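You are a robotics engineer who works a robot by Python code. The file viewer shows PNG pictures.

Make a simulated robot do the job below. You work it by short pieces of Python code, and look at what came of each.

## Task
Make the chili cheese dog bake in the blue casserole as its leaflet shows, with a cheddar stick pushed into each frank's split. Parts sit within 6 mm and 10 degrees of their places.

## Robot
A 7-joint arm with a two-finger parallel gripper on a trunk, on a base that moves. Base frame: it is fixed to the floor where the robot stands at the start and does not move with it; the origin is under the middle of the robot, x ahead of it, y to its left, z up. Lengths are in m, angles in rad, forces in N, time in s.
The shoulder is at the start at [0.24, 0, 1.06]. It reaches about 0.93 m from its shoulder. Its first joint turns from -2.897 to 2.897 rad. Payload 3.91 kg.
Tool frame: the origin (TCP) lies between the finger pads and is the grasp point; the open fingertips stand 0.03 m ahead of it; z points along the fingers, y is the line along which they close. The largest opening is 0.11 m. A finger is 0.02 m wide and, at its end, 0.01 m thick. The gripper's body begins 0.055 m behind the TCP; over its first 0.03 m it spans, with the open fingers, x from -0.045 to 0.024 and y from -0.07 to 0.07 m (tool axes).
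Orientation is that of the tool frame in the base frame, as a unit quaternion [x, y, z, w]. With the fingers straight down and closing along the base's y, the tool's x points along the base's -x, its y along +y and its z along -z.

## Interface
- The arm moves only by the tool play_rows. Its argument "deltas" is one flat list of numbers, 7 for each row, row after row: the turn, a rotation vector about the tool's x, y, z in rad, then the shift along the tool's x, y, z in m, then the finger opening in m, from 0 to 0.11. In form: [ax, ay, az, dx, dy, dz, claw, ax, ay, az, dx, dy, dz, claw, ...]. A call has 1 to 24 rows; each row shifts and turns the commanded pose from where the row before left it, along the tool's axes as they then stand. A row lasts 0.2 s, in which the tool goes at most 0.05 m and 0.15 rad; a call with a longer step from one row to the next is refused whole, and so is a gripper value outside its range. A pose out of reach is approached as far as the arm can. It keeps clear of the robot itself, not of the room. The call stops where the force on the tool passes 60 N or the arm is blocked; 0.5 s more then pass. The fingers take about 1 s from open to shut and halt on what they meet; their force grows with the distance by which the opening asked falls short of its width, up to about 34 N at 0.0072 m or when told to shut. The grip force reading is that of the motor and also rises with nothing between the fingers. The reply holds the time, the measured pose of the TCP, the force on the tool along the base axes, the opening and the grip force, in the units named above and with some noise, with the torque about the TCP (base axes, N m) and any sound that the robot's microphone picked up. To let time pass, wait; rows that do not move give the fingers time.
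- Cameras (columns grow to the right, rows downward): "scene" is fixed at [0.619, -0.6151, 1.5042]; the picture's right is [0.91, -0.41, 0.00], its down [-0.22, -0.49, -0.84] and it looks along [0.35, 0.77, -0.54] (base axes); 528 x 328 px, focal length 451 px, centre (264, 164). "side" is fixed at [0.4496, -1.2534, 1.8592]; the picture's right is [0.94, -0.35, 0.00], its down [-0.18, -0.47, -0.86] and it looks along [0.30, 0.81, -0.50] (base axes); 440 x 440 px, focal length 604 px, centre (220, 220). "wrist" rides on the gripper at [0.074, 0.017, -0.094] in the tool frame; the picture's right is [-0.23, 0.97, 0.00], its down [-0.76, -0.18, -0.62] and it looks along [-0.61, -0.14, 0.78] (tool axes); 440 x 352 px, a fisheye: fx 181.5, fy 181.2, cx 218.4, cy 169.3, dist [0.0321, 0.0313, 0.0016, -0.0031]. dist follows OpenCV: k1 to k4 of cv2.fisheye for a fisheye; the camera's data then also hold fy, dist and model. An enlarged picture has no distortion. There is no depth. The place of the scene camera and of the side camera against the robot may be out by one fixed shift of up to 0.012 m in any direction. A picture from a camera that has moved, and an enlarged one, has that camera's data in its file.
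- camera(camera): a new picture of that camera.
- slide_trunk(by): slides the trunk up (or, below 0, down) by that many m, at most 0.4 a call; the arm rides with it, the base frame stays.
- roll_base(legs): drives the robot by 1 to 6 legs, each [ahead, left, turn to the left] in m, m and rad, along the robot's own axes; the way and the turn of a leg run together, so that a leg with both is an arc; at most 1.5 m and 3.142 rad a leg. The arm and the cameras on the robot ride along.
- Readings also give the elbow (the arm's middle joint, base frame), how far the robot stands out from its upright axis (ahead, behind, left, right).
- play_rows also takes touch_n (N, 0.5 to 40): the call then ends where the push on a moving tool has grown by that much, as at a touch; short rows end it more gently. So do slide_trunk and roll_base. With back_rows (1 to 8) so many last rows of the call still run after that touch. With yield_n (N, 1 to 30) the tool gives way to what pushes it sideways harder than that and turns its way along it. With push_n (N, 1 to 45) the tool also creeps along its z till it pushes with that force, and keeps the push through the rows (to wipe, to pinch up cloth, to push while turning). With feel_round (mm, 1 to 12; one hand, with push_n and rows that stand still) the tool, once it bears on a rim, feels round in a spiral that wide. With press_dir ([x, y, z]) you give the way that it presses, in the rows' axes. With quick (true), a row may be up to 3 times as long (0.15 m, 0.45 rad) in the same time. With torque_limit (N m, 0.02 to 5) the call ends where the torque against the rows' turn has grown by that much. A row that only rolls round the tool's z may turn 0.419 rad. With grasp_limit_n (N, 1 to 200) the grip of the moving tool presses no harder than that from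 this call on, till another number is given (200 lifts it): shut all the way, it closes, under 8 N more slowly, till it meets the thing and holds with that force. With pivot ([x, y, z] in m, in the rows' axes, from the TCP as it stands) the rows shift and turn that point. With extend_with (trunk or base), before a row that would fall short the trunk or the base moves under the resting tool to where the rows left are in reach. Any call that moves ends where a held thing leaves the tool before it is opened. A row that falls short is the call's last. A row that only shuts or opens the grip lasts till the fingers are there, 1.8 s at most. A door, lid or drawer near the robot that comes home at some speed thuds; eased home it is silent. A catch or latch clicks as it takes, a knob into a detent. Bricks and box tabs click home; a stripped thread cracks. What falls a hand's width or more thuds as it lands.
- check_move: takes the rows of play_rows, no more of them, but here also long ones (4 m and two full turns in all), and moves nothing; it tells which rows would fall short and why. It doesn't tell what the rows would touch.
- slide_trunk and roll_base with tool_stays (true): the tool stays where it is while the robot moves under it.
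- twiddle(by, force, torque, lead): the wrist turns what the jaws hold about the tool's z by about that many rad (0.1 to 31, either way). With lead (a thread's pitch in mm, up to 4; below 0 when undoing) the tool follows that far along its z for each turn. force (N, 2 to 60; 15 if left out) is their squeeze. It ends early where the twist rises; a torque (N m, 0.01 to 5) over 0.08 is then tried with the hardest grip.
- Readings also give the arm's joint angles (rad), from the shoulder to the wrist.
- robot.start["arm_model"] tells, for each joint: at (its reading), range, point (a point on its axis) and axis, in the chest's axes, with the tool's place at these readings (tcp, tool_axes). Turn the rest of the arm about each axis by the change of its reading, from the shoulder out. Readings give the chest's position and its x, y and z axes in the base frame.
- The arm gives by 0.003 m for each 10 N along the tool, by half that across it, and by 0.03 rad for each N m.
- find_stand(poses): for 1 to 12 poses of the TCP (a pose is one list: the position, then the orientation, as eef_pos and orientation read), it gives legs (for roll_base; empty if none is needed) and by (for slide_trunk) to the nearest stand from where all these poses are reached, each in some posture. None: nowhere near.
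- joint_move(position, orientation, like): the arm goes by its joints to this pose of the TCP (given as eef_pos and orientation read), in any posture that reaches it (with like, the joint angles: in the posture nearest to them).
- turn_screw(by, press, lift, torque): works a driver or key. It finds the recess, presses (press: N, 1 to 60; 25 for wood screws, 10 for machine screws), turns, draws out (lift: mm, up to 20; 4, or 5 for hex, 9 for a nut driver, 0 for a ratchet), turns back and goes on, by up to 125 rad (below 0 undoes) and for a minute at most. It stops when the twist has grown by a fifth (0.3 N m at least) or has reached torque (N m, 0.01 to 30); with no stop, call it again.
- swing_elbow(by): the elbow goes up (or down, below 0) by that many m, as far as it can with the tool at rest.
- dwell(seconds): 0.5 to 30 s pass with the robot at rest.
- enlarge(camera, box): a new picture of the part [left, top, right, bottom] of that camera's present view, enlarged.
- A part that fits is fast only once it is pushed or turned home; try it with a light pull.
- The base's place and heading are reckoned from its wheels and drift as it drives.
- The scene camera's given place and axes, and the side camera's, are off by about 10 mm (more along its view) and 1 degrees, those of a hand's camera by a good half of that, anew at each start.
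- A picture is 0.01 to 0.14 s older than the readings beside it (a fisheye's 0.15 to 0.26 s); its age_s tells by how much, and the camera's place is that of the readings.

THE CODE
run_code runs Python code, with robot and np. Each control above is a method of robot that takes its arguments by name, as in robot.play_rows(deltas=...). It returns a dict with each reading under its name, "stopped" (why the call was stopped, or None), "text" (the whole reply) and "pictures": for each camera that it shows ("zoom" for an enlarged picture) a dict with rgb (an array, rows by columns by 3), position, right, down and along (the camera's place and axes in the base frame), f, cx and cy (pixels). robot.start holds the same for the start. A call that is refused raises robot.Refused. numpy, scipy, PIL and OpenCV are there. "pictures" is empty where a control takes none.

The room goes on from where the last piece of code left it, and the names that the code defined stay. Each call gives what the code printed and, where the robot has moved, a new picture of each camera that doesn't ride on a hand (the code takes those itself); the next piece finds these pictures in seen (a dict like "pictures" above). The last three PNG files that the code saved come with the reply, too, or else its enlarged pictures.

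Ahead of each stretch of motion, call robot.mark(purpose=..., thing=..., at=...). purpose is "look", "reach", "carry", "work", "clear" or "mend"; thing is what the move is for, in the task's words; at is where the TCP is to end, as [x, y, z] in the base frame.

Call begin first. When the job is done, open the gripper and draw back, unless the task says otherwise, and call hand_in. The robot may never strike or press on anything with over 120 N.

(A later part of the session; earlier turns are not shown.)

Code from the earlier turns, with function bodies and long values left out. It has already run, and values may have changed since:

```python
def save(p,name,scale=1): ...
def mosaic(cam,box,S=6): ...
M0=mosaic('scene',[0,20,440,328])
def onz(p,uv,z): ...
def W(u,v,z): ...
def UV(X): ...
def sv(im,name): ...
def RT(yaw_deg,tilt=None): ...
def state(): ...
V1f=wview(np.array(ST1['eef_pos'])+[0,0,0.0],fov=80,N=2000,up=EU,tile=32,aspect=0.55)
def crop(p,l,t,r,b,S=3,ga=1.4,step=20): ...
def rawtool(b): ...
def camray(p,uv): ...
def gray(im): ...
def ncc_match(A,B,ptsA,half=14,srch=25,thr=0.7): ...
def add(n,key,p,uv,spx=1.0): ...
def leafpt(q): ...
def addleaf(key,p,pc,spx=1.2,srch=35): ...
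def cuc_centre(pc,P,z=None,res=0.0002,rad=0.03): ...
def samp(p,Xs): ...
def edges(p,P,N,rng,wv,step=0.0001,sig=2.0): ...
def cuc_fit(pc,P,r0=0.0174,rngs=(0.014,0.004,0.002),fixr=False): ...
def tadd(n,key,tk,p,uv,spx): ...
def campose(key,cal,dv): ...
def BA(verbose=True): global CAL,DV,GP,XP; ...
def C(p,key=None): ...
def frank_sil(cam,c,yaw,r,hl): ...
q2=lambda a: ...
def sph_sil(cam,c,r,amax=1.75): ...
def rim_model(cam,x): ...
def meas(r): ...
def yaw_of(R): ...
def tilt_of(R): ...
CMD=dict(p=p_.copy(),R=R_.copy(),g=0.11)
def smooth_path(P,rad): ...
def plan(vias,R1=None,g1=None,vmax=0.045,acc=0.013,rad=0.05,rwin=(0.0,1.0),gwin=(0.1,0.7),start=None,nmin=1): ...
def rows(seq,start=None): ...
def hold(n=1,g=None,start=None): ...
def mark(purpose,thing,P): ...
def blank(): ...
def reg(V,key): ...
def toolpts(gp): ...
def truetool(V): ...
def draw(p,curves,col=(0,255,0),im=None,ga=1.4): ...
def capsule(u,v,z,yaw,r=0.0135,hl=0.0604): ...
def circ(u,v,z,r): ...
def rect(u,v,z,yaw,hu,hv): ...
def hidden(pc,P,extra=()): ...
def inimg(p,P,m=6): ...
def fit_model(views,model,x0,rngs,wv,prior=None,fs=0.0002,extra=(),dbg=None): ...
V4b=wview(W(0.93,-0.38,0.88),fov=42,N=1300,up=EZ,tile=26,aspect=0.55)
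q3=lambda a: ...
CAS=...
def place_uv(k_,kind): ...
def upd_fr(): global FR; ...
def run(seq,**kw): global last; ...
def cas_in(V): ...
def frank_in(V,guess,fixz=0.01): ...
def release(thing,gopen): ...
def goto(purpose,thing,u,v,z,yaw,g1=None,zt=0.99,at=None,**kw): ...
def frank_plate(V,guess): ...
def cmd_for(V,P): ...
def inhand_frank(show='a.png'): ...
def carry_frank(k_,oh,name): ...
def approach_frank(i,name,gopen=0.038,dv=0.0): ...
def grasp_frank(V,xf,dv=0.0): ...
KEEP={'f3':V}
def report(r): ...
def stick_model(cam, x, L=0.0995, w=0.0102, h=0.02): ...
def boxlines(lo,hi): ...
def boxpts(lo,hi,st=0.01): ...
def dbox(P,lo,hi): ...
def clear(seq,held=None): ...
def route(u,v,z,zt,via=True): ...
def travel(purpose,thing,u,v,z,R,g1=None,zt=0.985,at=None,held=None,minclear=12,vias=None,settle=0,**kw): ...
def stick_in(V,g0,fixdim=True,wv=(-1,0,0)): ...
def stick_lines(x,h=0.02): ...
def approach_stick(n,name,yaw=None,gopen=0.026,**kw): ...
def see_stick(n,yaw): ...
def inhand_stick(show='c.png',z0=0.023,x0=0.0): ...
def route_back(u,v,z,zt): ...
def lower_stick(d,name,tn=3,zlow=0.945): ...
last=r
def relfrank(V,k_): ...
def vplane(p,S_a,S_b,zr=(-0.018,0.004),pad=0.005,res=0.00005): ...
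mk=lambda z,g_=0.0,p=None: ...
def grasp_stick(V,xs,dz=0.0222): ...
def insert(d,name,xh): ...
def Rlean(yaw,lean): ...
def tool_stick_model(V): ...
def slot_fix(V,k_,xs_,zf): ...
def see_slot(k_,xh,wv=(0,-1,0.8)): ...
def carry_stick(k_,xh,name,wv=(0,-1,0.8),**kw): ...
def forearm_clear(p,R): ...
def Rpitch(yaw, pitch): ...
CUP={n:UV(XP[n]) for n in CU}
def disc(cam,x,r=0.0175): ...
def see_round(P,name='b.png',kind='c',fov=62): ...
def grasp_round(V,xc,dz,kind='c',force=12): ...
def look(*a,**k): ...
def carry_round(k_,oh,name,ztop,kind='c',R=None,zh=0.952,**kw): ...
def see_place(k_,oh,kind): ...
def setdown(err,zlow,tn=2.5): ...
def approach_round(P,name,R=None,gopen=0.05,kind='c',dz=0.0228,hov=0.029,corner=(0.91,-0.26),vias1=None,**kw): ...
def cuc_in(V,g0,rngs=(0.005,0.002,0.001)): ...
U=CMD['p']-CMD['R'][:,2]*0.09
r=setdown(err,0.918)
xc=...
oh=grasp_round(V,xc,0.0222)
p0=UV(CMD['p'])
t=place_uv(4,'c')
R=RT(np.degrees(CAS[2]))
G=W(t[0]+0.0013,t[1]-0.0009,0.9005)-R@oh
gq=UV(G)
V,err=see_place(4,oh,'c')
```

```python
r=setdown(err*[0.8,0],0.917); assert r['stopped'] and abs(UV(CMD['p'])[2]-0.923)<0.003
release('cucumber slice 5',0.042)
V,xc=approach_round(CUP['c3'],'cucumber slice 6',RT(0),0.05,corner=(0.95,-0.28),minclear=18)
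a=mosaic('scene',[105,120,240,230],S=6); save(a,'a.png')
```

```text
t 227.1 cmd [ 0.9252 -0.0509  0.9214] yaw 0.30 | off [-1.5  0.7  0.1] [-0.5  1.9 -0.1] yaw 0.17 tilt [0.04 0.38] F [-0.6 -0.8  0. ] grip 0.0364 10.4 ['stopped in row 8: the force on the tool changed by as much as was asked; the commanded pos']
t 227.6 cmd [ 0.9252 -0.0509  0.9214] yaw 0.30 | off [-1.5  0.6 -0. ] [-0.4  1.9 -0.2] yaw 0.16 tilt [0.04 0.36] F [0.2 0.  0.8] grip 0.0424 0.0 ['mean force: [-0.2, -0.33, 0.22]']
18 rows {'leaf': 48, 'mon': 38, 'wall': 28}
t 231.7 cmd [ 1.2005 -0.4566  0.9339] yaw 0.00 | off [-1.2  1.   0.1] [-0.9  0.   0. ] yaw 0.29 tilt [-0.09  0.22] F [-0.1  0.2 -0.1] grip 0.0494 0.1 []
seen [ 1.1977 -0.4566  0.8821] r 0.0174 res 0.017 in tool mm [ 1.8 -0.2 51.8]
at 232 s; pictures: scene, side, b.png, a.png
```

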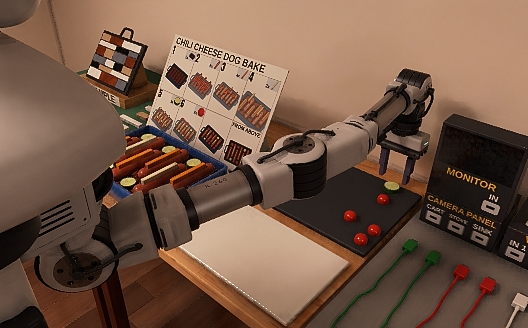

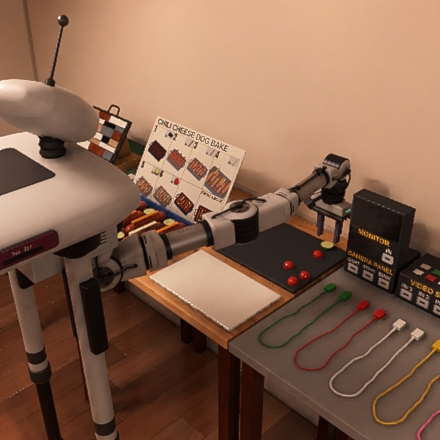

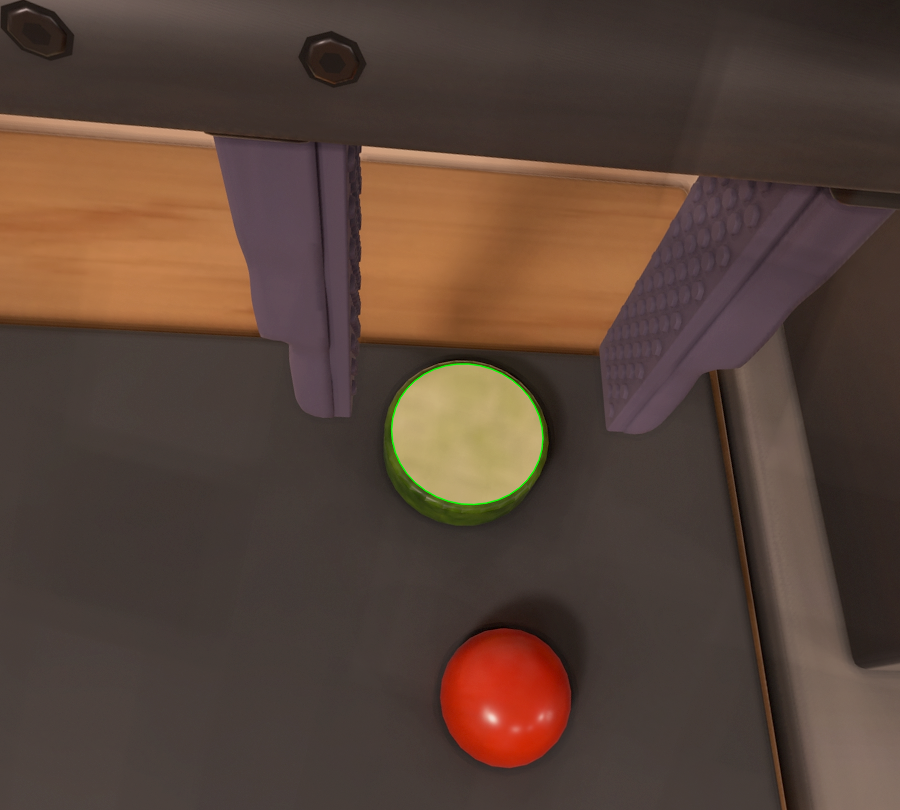

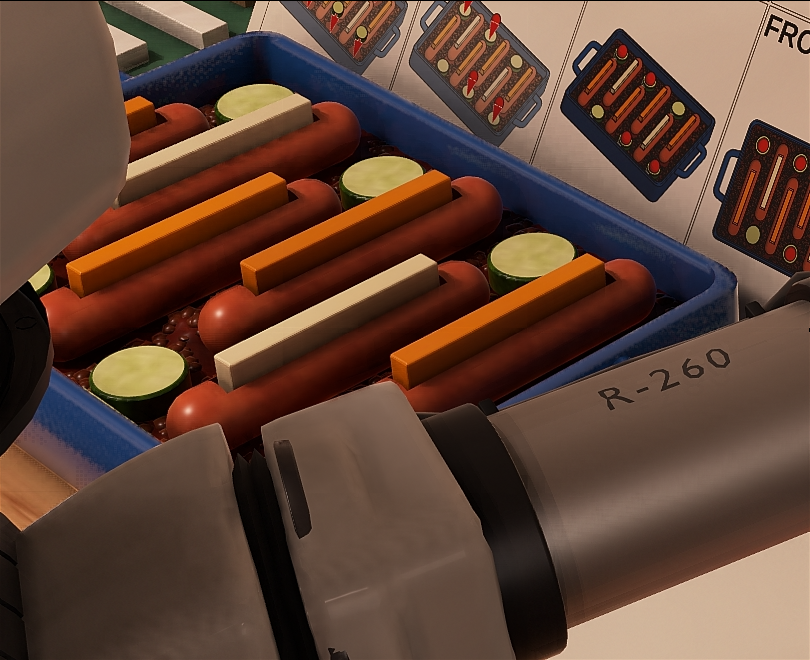

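```python
oh=grasp_round(V,xc,0.0222)
assert 0.035<last['grip_width']<0.042
p0=UV(CMD['p']); t=place_uv(5,'c'); R=RT(np.degrees(CAS[2])); G=W(t[0]+0.0016,t[1]-0.0009,0.9005)-R@oh; gq=UV(G)
travel('carry','cucumber slice 6',gq[0],gq[1],0.952,R,at=G,vias=[W(p0[0],p0[1],0.985),W(gq[0],gq[1],0.995),W(gq[0],gq[1],0.952)],held=([-.02,-.02,.02],[.02,.02,.036]),rad=[0.04,0.028],minclear=18)
V,err=see_place(5,oh,'c')
```

```text
t 234.5 cmd [ 1.1987 -0.4567  0.9043] yaw 0.00 | off [ 1.   0.6 -2.3] [ 0.2  0.9 -0.4] yaw 0.33 tilt [-0.14  0.39] F [ 0.6 -0.4  0.1] grip 0.0366 10.3 []
seen [ 1.1996 -0.4559  0.8819] r 0.0177 res 0.021 in tool mm [-0.7 -0.2 22. ]
18 rows {'leaf': 70, 'mon': 34, 'wall': 30}
t 238.5 cmd [ 0.7652 -0.1002  0.952 ] yaw 0.30 | off [-1.2  0.9  0.5] [-2.1  1.8 -1. ] yaw 0.33 tilt [-0.09  0.28] F [-0.2  0.3  0.2] grip 0.0366 10.2 []
in tool [-0.9 -0.2 22. ] r 0.0177 res 0.024 frank offs [[-1.5, 0.7], [-234.3, 0.8]] cas [-1.4  2.4  0. ] err [117.6   0.3]
at 239 s; pictures: scene, side, c.png, a.png
```

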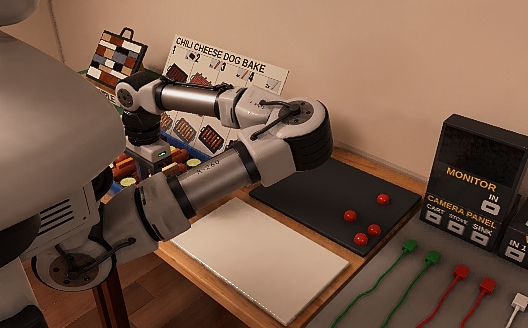

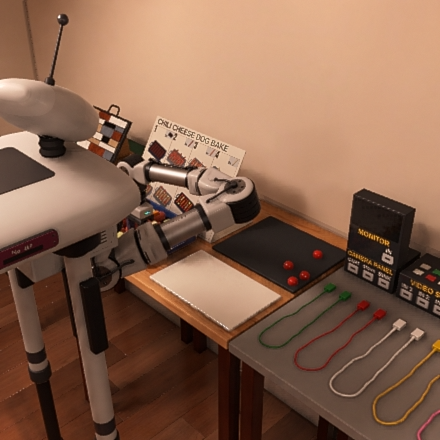

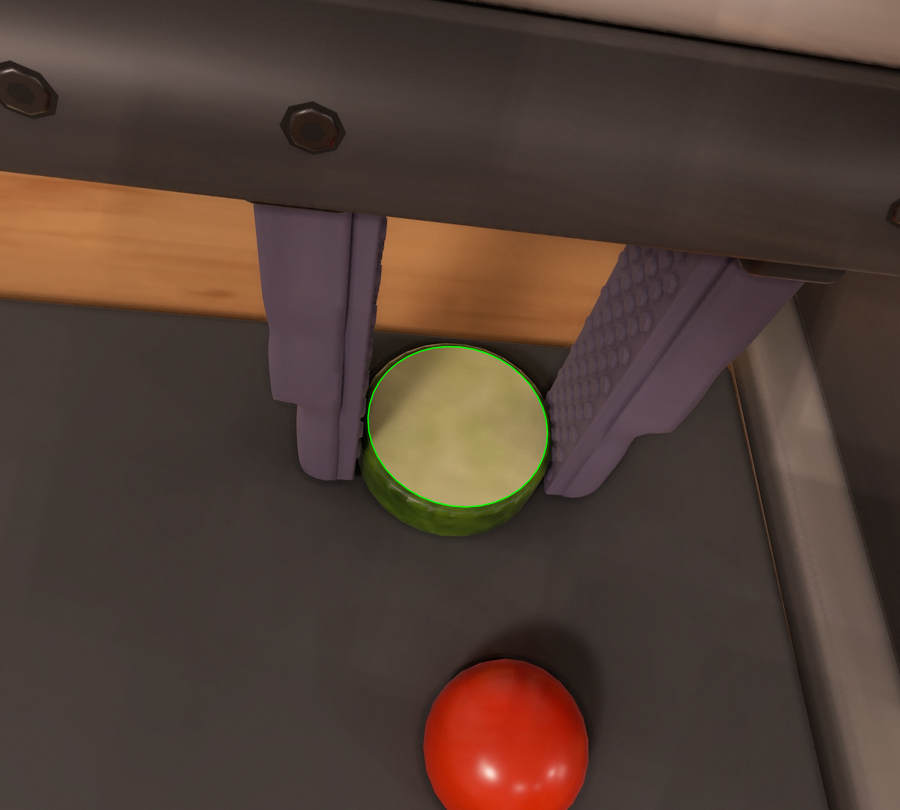

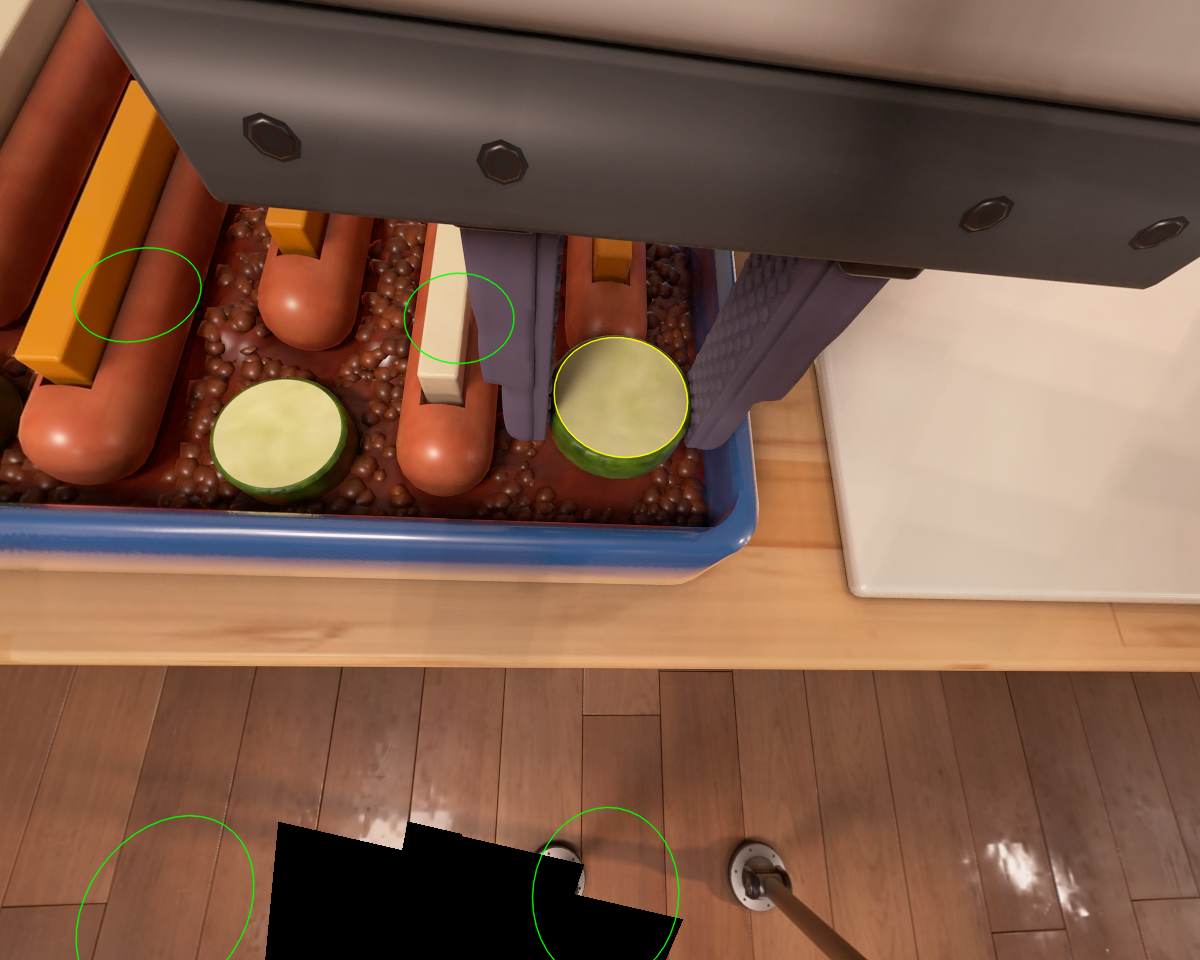

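```python
r=setdown(np.array([0.001,-0.0005]),0.917); assert r['stopped'] and abs(UV(CMD['p'])[2]-0.922)<0.003
release('cucumber slice 6',0.042)
m=C(M0); TP={}
for n,a_ in [('t1',(963,838)),('t2',(1250,1008)),('t3',(1090,1115)),('t4',(1357,638))]:
    P=UV(onz(m,q2(a_),0.8755))
    x,e=fit_model([m,C(V1f),C(V4b),C(KEEP['o3'])],lambda cam,x:sph_sil(cam,W(*x[:3]),x[3],1.5),np.r_[P,0.0133],(0.003,0.0015),(-1,1,0)); TP[n]=np.r_[x[:2],0.8755]; print(n,x,round(e*1e3,2))
V,xc=approach_round(TP['t3'],'tomato 1',RT(0),0.04,kind='t',dz=0.0295,hov=0.033,corner=(0.87,-0.29))
a=mosaic('scene',[105,120,240,230],S=6); save(a,'a.png')
```

```text
t 240.8 cmd [ 0.7642 -0.0997  0.922 ] yaw 0.30 | off [-1.8  0.7  0.7] [ 0.   1.6 -0.7] yaw 0.23 tilt [-0.01  0.18] F [ 0.4 -0.5  0.8] grip 0.0366 10.0 ['stopped in row 8: the force on the tool changed by as much as was asked; the commanded pos']
t 241.3 cmd [ 0.7642 -0.0997  0.922 ] yaw 0.30 | off [-1.8  0.7  0.7] [ 0.   1.6 -0.8] yaw 0.23 tilt [-0.02  0.17] F [-0.4  0.1  0.4] grip 0.0416 0.0 ['mean force: [0.22, -0.09, 0.17]']
t1 [ 1.0383 -0.4424  0.8747  0.0134] 0.25
t2 [ 1.0325 -0.5062  0.8751  0.0132] 0.41
t3 [ 0.9887 -0.5005  0.8755  0.0132] 0.27
t4 [ 1.1442 -0.465   0.8744  0.0139] 0.35
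16 rows {'leaf': 148, 'mon': 113, 'wall': 239}
t 245.3 cmd [ 0.9893 -0.5017  0.938 ] yaw 0.00 | off [-0.4  0.8 -0.4] [-1.4  0.7 -0.1] yaw -0.02 tilt [-0.16  0.28] F [-0.2 -1.  -0.1] grip 0.0397 0.0 []
seen [ 0.9886 -0.4999  0.8754] r 0.0136 res 0.091 in tool mm [-0.8  0.7 62.5]
at 245 s; pictures: scene, side, b.png, a.png
```

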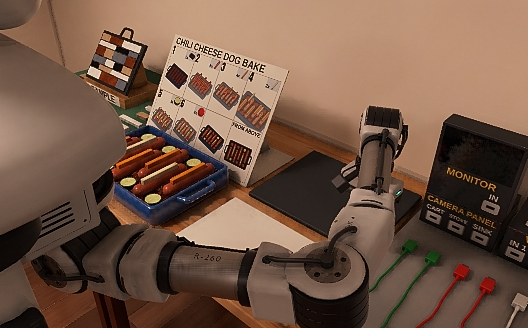

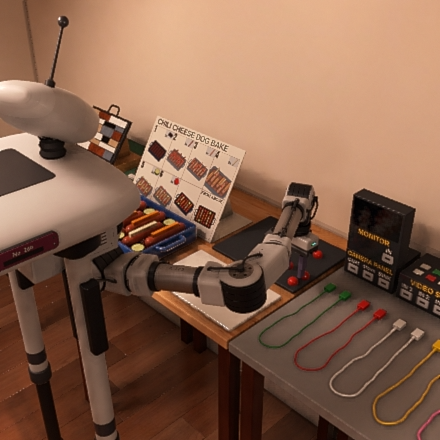

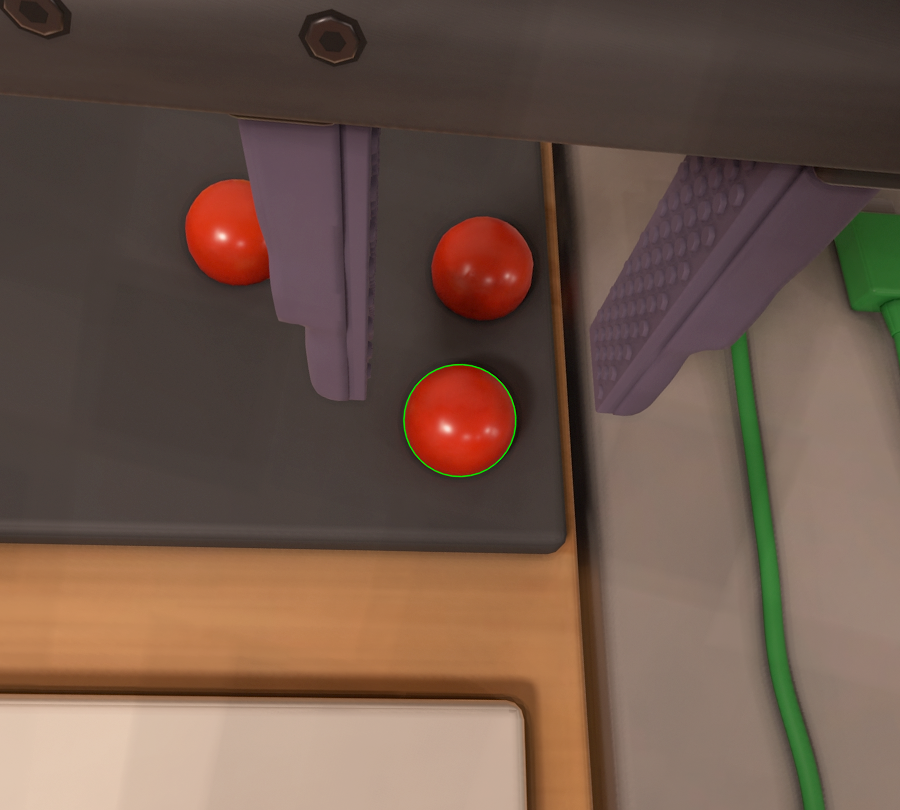

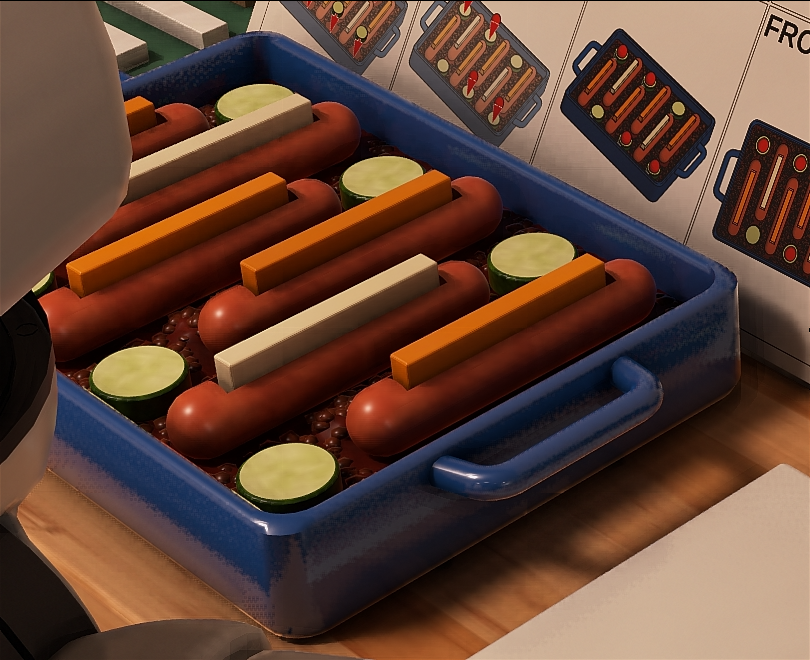

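```python
pa=C(a)
for j in (0,2,3,4,5):
    t=place_uv(j,'c'); out=[]
    for z in (0.8995,0.9005):
        x,e=fit_model([pa],lambda cam,y:disc(cam,[y[0],y[1],z],0.0175),t,(0.004,0.002,0.001),(0,-1,0)); out.append(np.round(1e3*(x-t),1))
    print(j,out)
def see_tom(k_,oh):
    tp,Rt=meas(last); t=place_uv(k_,'c'); V=look(W(t[0],t[1],0.905),fov=66,N=1000,aspect=0.9,tile=44); tp,Rt=truetool(V); pc=C(V); P=UV(tp+Rt@oh)
    y,e=fit_model([pc],lambda cam,y:sph_sil(cam,W(y[0],y[1],P[2]),0.0136,3.1),P[:2],(0.002,0.001),(-1,1.3,0.3))
    zc=0.9+0.6*(UV(tp)[2]-UV(CMD['p'])[2]); ex_=[([oh[0]-.0135,-.0135,oh[2]-.012],[oh[0]+.0135,.0135,oh[2]+.005])]
    c,e2=fit_model([pc],lambda cam,y:disc(cam,[y[0],y[1],zc],0.0175),t,(0.004,0.002,0.001),(0,-1,0),extra=ex_)
    print('tomato in tool',np.round(1e3*((W(y[0],y[1],P[2])-tp)@Rt),1),round(e*1e3,2),'slice-target',np.round(1e3*(c-t),1),round(e2*1e3,2),'tomato-slice',np.round(1e3*(y-c),1))
    sv(draw(pc,[circ(c[0],c[1],zc,0.0175),sph_sil(pc['position'],W(y[0],y[1],P[2]),0.0136,3.14)[0]]),'a.png'); return V,y-c
def carry_tom(k_,oh,name,corner=None):
    p0=UV(CMD['p']); t=place_uv(k_,'c'); R=RT(np.degrees(CAS[2])); G=W(t[0]+0.0013,t[1]-0.0012,0.9035)-R@oh; gq=UV(G)
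    vias=[W(p0[0],p0[1],0.99)]+([W(corner[0],corner[1],0.993)] if corner else [])+[W(gq[0],gq[1],0.995),W(gq[0],gq[1],0.955)]
    travel('carry',name,gq[0],gq[1],0.955,R,at=G,vias=vias,held=([-.014,-.014,.015],[.014,.014,.034]),rad=[0.04]+([0.1] if corner else [])+[0.028],minclear=18)
    return see_tom(k_,oh)
oh=grasp_round(V,xc,0.0288,kind='t',force=10)
assert 0.023<last['grip_width']<0.029
V,err=carry_tom(0,oh,'tomato 1',corner=(0.925,-0.25))
```

```text
0 [array([2.4, 2.5]), array([1.3, 0.8])]
2 [array([-2.1,  0.4]), array([-1. ,  2.1])]
3 [array([-0.3,  2.6]), array([-1.1,  1.1])]
4 [array([2.2, 2.9]), array([1.1, 1.5])]
5 [array([-0.4,  3.1]), array([-1.1,  1.9])]
t 247.9 cmd [ 0.99   -0.5008  0.9043] yaw 0.00 | off [-2.8  1.1  0.3] [-2.6  0.5 -1.8] yaw -0.11 tilt [0.04 0.05] F [ 0.8 -0.5 -0.5] grip 0.0259 8.9 []
seen [ 0.9875 -0.5002  0.8744] r 0.0137 res 0.075 in tool mm [-0.1 -0.  28.1]
20 rows {'leaf': 60, 'mon': 111, 'wall': 239}
t 252.6 cmd [0.9227 0.1424 0.955 ] yaw 0.30 | off [-2.   2.2 -0.3] [-1.8  1.5 -0.5] yaw 0.50 tilt [0.22 0.12] F [ 0.1  0.5 -0.1] grip 0.0259 9.3 []
tomato in tool [-0.1  0.  28.1] 0.06 slice-target [ 1.6 -1.2] 0.04 tomato-slice [-2.   1.6]
at 253 s; pictures: scene, side, c.png, a.png
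```

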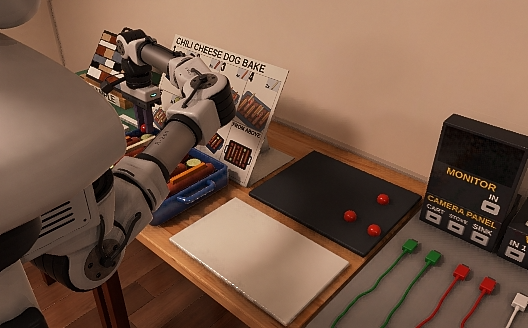

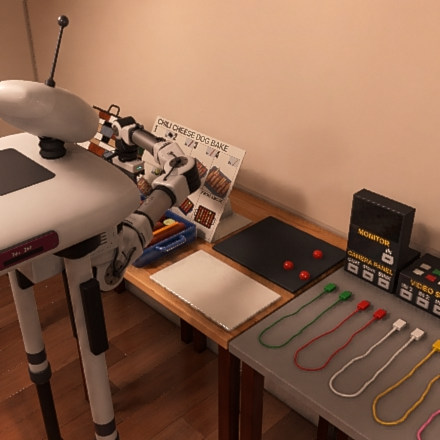

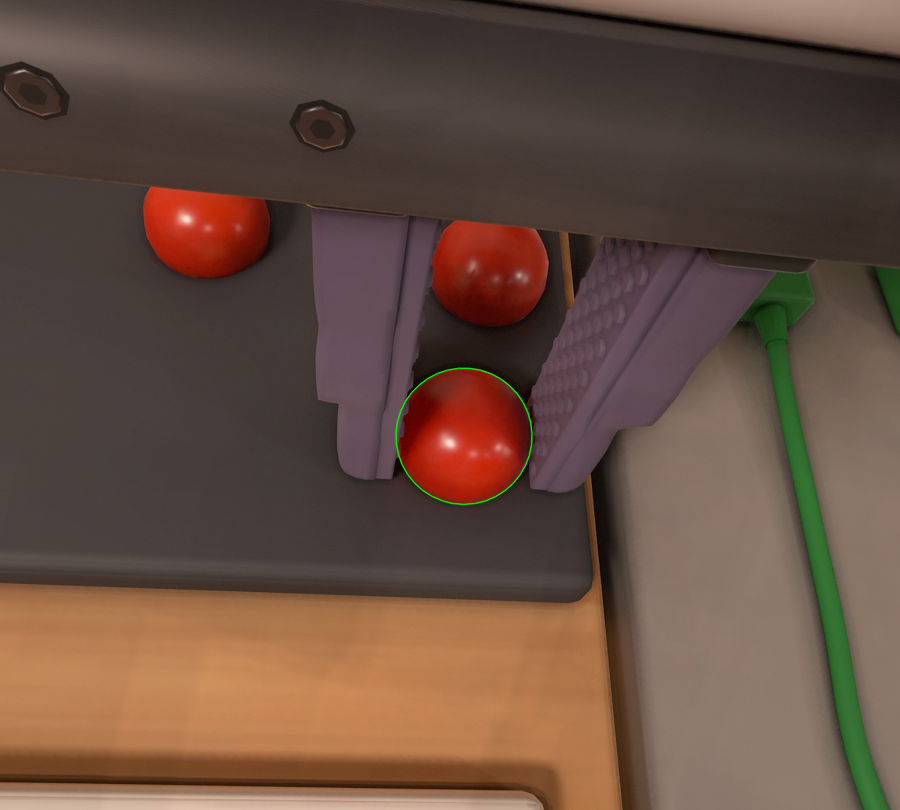

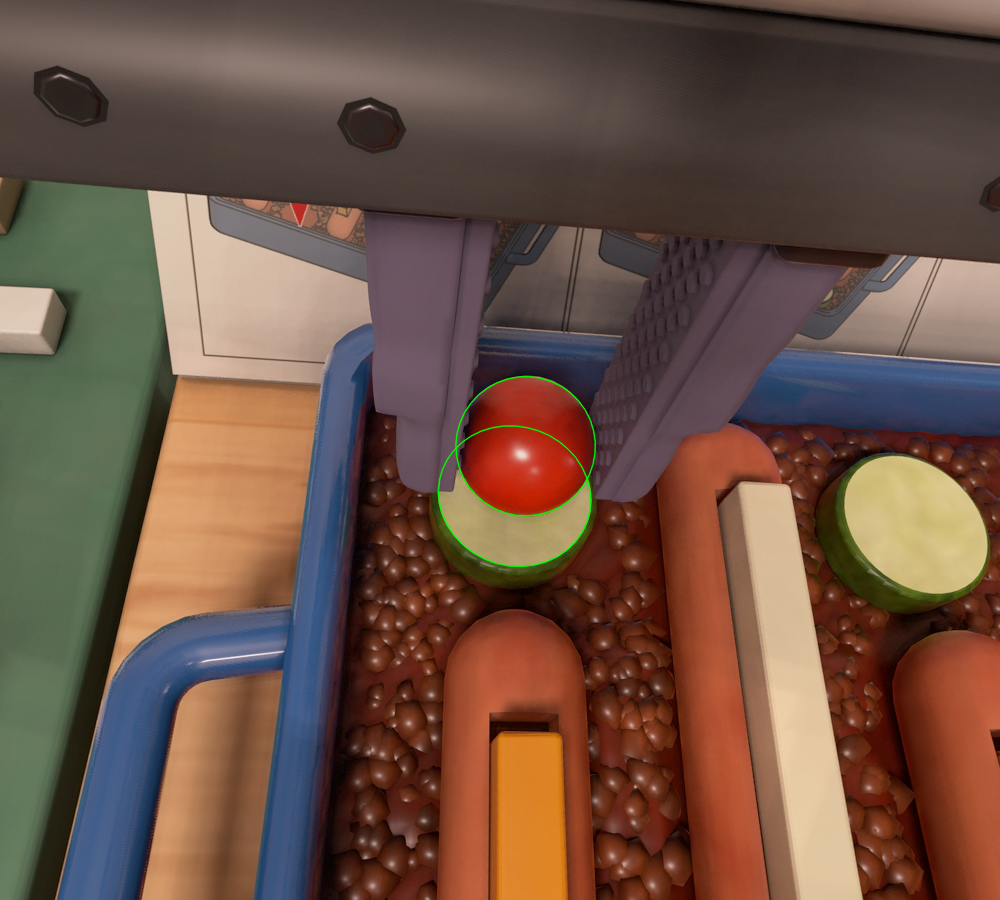

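```python
r=setdown(err*0.7,0.926)
print(r['stopped'], UV(np.array(r['eef_pos'])), r['text'][:600])
```

```text
t 254.5 cmd [0.9241 0.1413 0.9333] yaw 0.30 | off [-2.8  0.1  0.1] [-1.9 -1.  -0.1] yaw 0.33 tilt [0.08 0.1 ] F [-0.9  0.5  0.8] grip 0.0259 9.3 ['stopped in row 7: the force on the tool changed by as much as was asked; the commanded pos']
stopped in row 7: the force on the tool changed by as much as was asked; the commanded pose now lies on the row's line, as far along as the tool got [0.9213 0.1415 0.9334] time_s: 254.5
eef_pos: [0.7885, 0.4971, 0.9334]
orientation: [-0.207, 0.978, 0.0, 0.002]
force: [-1.0, 0.1, 0.8]
torque: [-0.04, 0.03, 0.01]
grip_width: 0.0259
gripper_force: 9.3
joint angles: [-0.161, 1.772, -1.628, 1.323, 1.777, -1.564, 1.463]
elbow: [0.8675, 0.1424, 1.1335]
joints allow a turn about the tool's z of: [1.571, -4.363]
trunk travel left (down, up): [-0.578, 0.104]
robot x, y, heading: [0.3647, -0.1738, 0.4]
stands out: [0.696, 0.34, 0.503, 0.34]
chest position: [0.4933, -0.115, 1.0627]
chest axes: [[0.9199, 0.3922, 0.0001], [-0.3922, 0.9199, 0.0], [0.0, -0.0001, 1.0]]
stopped i
at 254 s; pictures: scene, side
```

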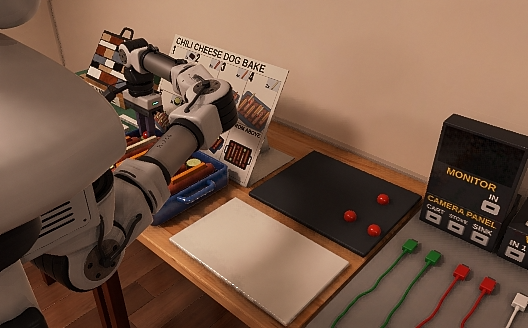

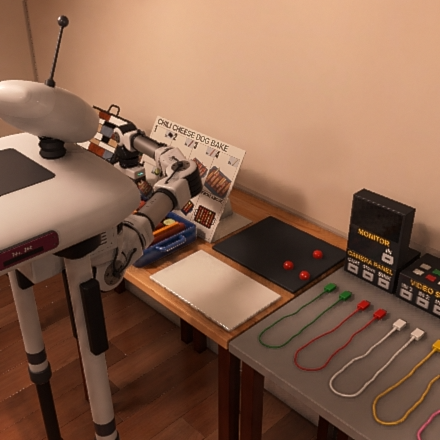

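```python
V,e2=see_tom(0,oh)
print(e2)
```

```text
tomato in tool [-0.1 -0.  28.1] 0.08 slice-target [ 1.1 -2.7] 0.02 tomato-slice [-0.3 -0.6]
[-0.0003 -0.0006]
at 254 s; pictures: a.png
```

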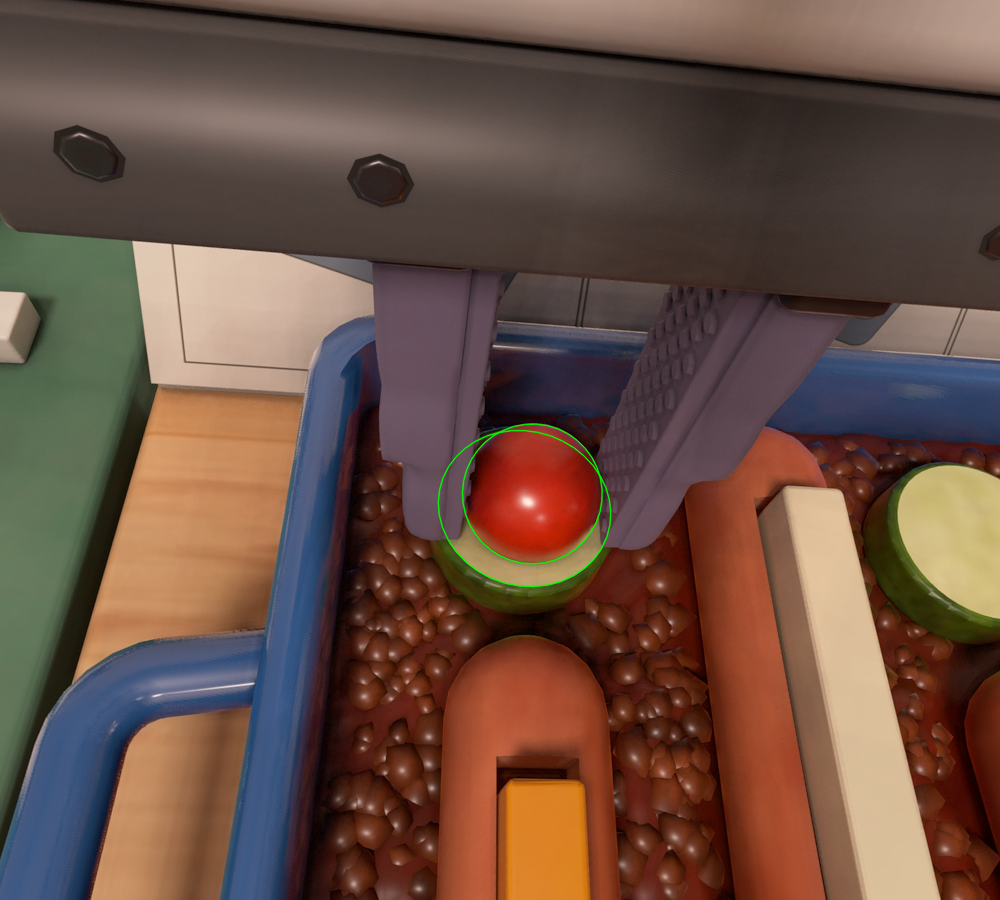

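```python
release('tomato 1',0.034)
V,xc=approach_round(TP['t1'],'tomato 2',RT(0),0.04,kind='t',dz=0.0295,hov=0.033,corner=(0.93,-0.28))
print(xc, TP['t1'])
```

```text
t 255.0 cmd [0.9241 0.1413 0.9333] yaw 0.30 | off [-2.8  0.1 -0. ] [-1.9 -1.  -0.1] yaw 0.33 tilt [0.08 0.1 ] F [-0.3  0.   0.1] grip 0.0338 0.0 ['mean force: [0.3, 0.35, 0.13]']
19 rows {'leaf': 55, 'mon': 99, 'wall': 190}
t 259.2 cmd [ 1.0389 -0.4436  0.938 ] yaw 0.00 | off [-1.6  1.  -2.5] [-2.1  0.  -2. ] yaw 0.28 tilt [0.12 0.14] F [-0.3 -0.3 -0.3] grip 0.0398 0.0 []
seen [ 1.0365 -0.4424  0.8743] r 0.0135 res 0.088 in tool mm [ 0.4  1.1 61.7]
[ 1.0365 -0.4424  0.8743] [ 1.0383 -0.4424  0.8755]
at 259 s; pictures: scene, side, b.png
```

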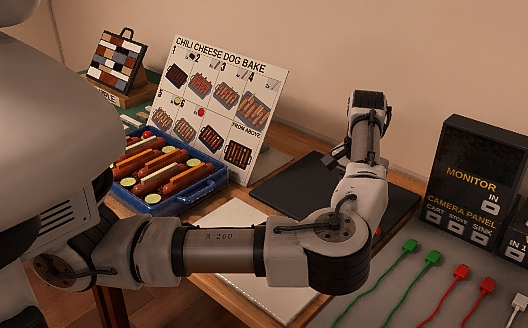

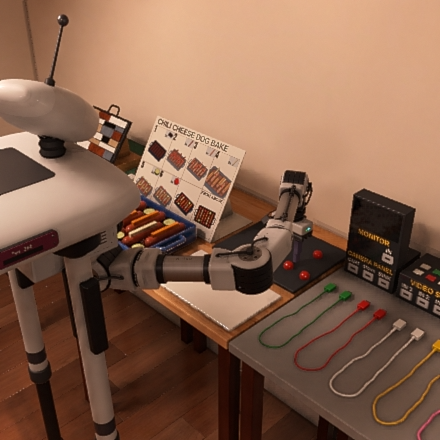

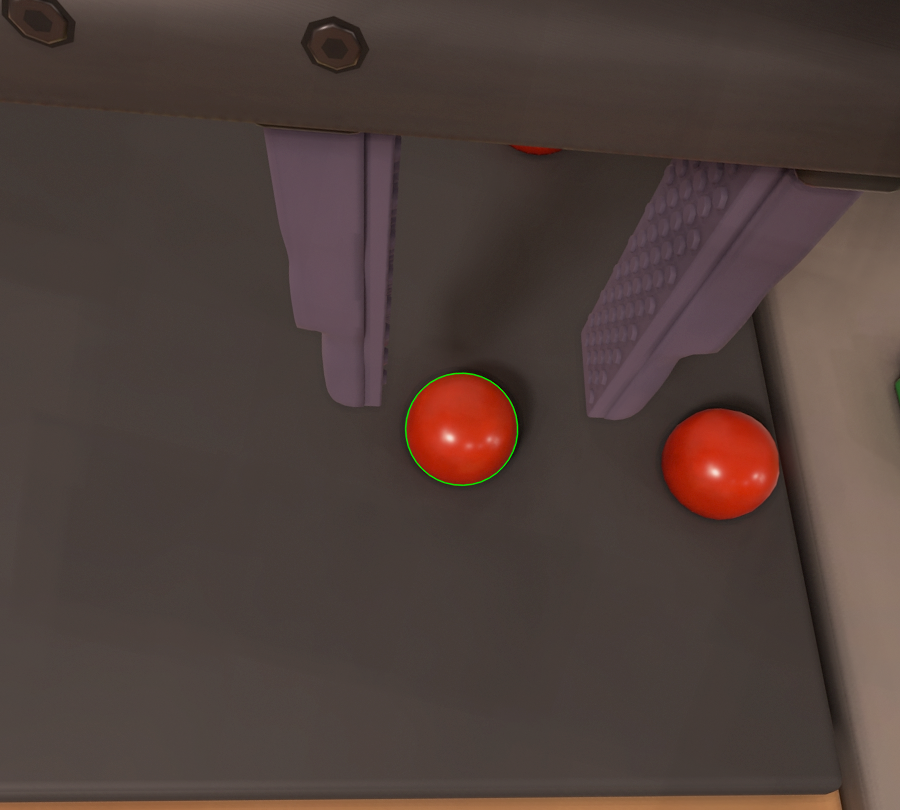

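```python
oh=grasp_round(V,xc,0.0288,kind='t',force=10); print(oh); assert 0.023<last['grip_width']<0.029
V,err=carry_tom(2,oh,'tomato 2',corner=(0.925,-0.25))
print(err)
```

```text
t 261.8 cmd [ 1.0386 -0.4424  0.9051] yaw 0.00 | off [-2.1  1.3 -2.6] [-1.1  1.2 -1.1] yaw 0.16 tilt [0.17 0.22] F [ 0.9  1.1 -0.2] grip 0.0259 9.4 []
seen [ 1.0377 -0.4412  0.8748] r 0.0137 res 0.062 in tool mm [-0.1 -0.1 29.1]
[-0.0001 -0.0001  0.0291]
17 rows {'leaf': 60, 'mon': 98, 'wall': 190}
t 265.7 cmd [0.9232 0.0456 0.955 ] yaw 0.30 | off [-1.8  0.4 -0.2] [-1.1  1.2  0.6] yaw 0.22 tilt [0.22 0.21] F [-0.2 -0.5 -0.7] grip 0.0259 9.5 []
tomato in tool [-0.1 -0.  29.1] 0.07 slice-target [-1.2  1. ] 0.02 tomato-slice [ 1.5 -0.9]
[ 0.0015 -0.0009]
at 266 s; pictures: scene, side, c.png, a.png
```

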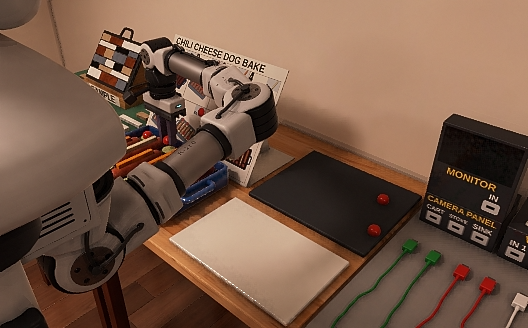

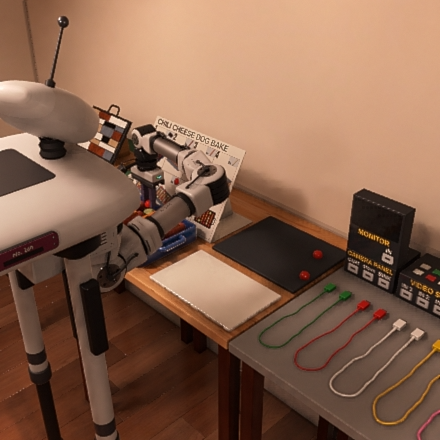

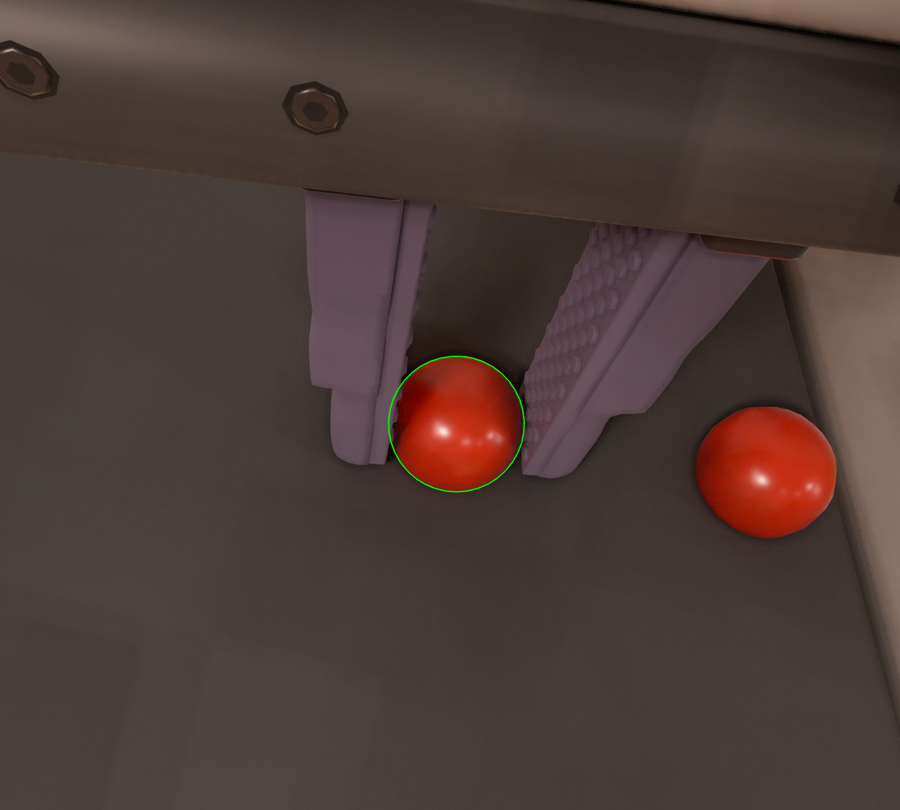

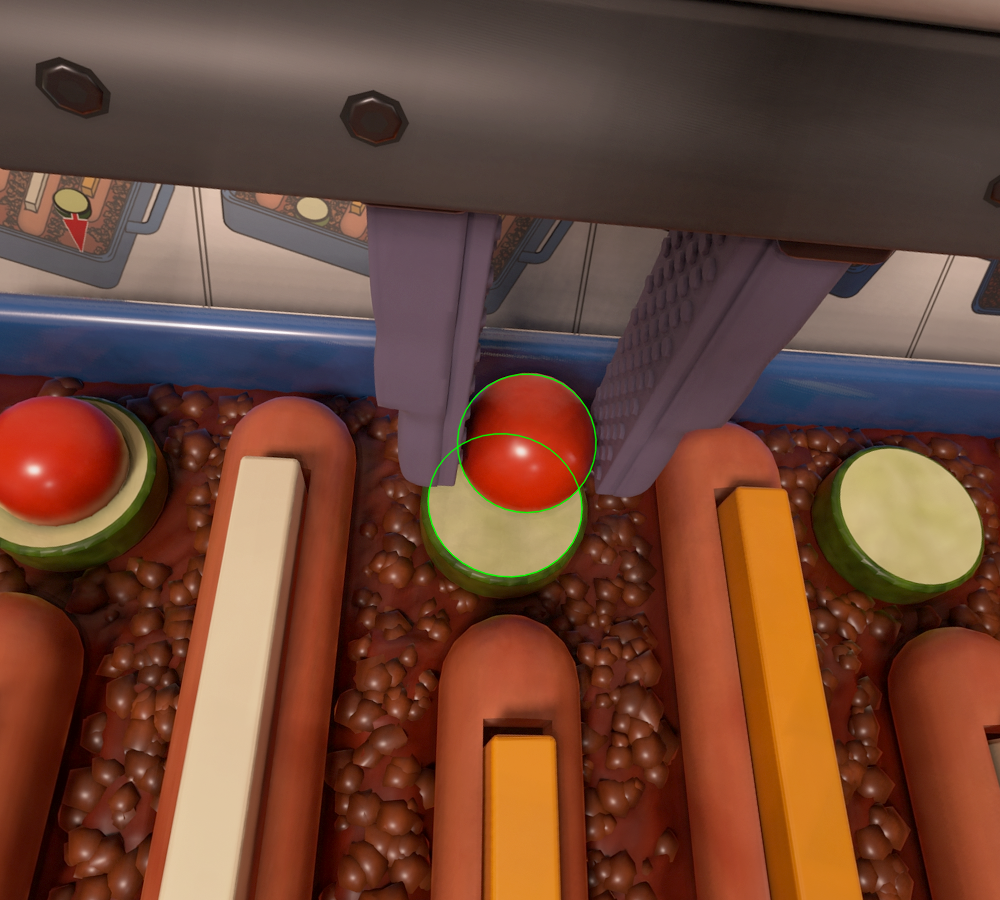

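```python
r=setdown(err*0.7,0.926); assert r['stopped'] and 0.930<UV(CMD['p'])[2]<0.937
V,e2=see_tom(2,oh); assert np.hypot(*e2)<0.003
release('tomato 2',0.034)
V,xc=approach_round(TP['t4'],'tomato 3',RT(0),0.04,kind='t',dz=0.0295,hov=0.033,corner=(0.93,-0.28))
print(xc, TP['t4'])
```

```text
t 267.6 cmd [0.9222 0.0462 0.9334] yaw 0.30 | off [-1.5  0.3  0. ] [-1.8  1.  -0. ] yaw 0.18 tilt [0.23 0.16] F [-0.5 -0.3  0.5] grip 0.0259 9.1 ['stopped in row 7: the force on the tool changed by as much as was asked; the commanded pos']
tomato in tool [-0.1 -0.1 29.1] 0.08 slice-target [-1.6  0.2] 0.02 tomato-slice [0.1 0.3]
t 268.1 cmd [0.9222 0.0462 0.9334] yaw 0.30 | off [-1.5  0.3  0. ] [-1.8  0.9 -0. ] yaw 0.18 tilt [0.22 0.16] F [0.3 0.3 0. ] grip 0.0337 0.1 ['mean force: [-0.2, 0.12, 0.24]']
19 rows {'leaf': 57, 'mon': 29, 'wall': 84}
t 272.4 cmd [ 1.1448 -0.4662  0.938 ] yaw 0.00 | off [-1.3  1.6 -1. ] [-1.7  0.2 -0.3] yaw -0.15 tilt [0.12 0.24] F [-0.1  0.4 -0.4] grip 0.0397 0.1 []
seen [ 1.142  -0.4648  0.8753] r 0.0135 res 0.087 in tool mm [ 1.3  0.9 62.4]
[ 1.142  -0.4648  0.8753] [ 1.1442 -0.465   0.8755]
at 272 s; pictures: scene, side, a.png, b.png
```

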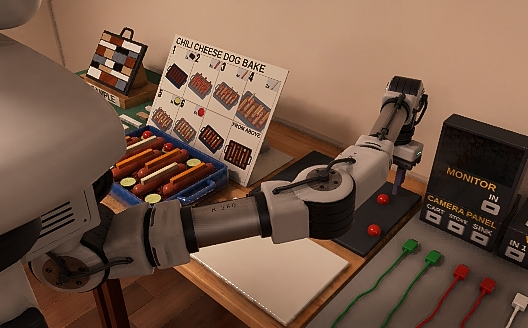

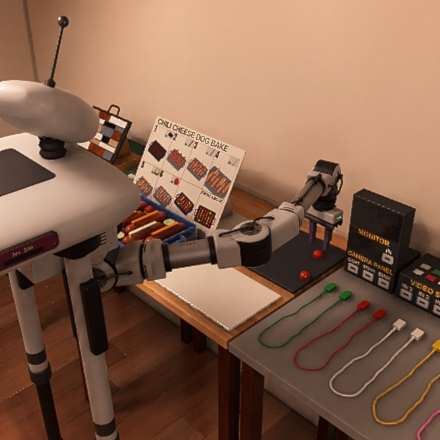

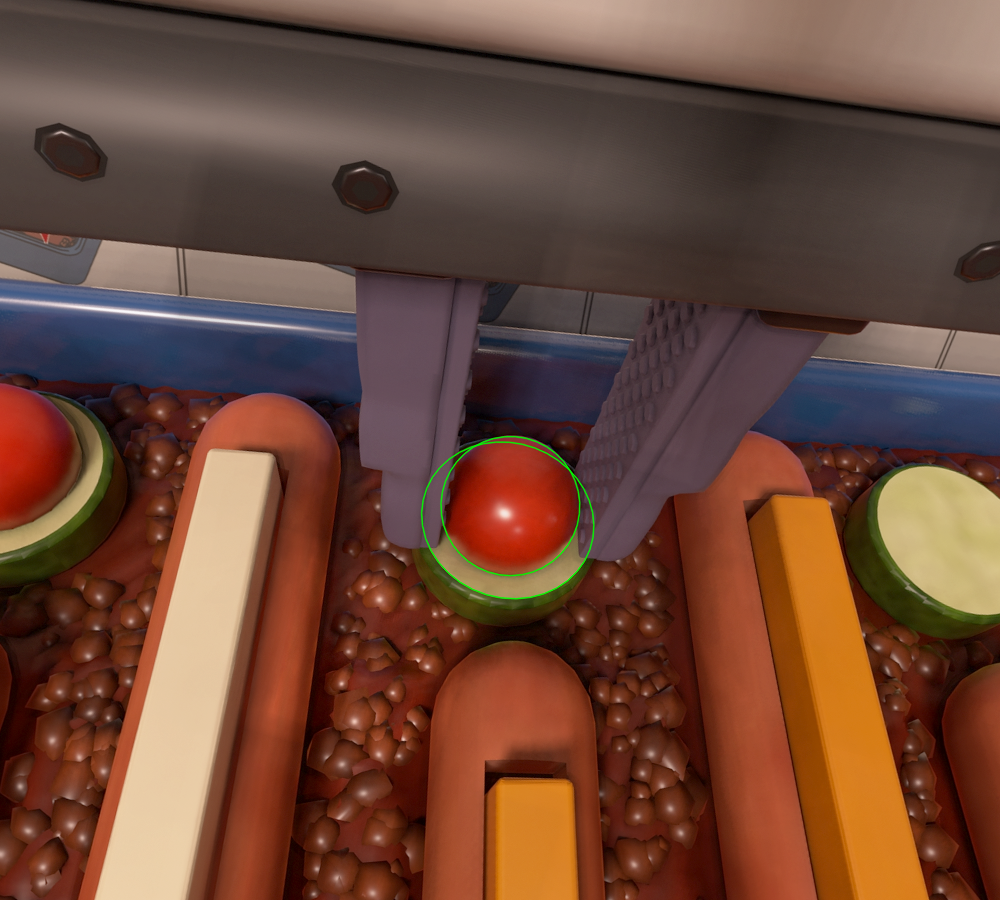

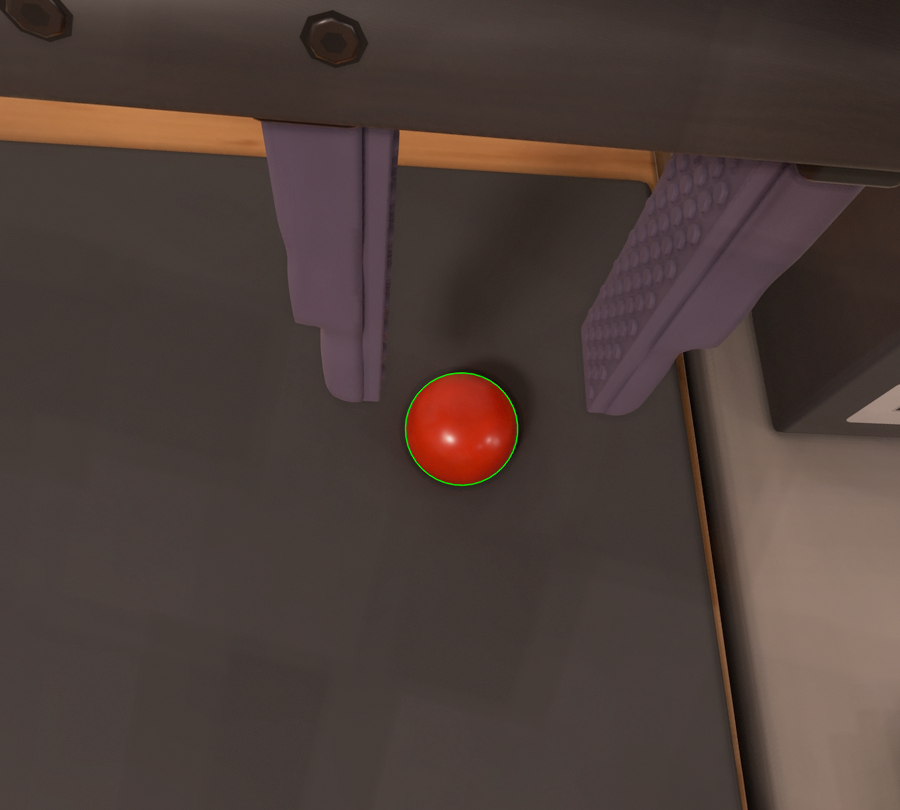

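```python
oh=grasp_round(V,xc,0.0288,kind='t',force=10); print(oh); assert 0.023<last['grip_width']<0.029
V,err=carry_tom(3,oh,'tomato 3',corner=(0.92,-0.245))
print(err)
```

```text
t 275.1 cmd [ 1.1436 -0.4652  0.9044] yaw 0.00 | off [-1.2  1.5  0.2] [-0.5  0.9 -0.4] yaw -0.15 tilt [0.08 0.32] F [ 0.1  1.  -0.7] grip 0.0258 9.4 []
seen [ 1.1432 -0.4641  0.8753] r 0.0136 res 0.070 in tool mm [-0.1  0.  28.8]
[-0.0001  0.      0.0288]
19 rows {'leaf': 90, 'mon': 27, 'wall': 85}
t 279.4 cmd [ 0.765  -0.0038  0.955 ] yaw 0.30 | off [-0.3  0.2 -0.5] [-1.2  0.5 -1.3] yaw 0.31 tilt [-0.04  0.16] F [ 0.4  0.4 -0.6] grip 0.0258 8.8 []
tomato in tool [-0.2  0.  28.8] 0.07 slice-target [-0.2 -0.1] 0.06 tomato-slice [ 0.5 -0.5]
[ 0.0005 -0.0005]
at 279 s; pictures: scene, side, c.png, a.png
```

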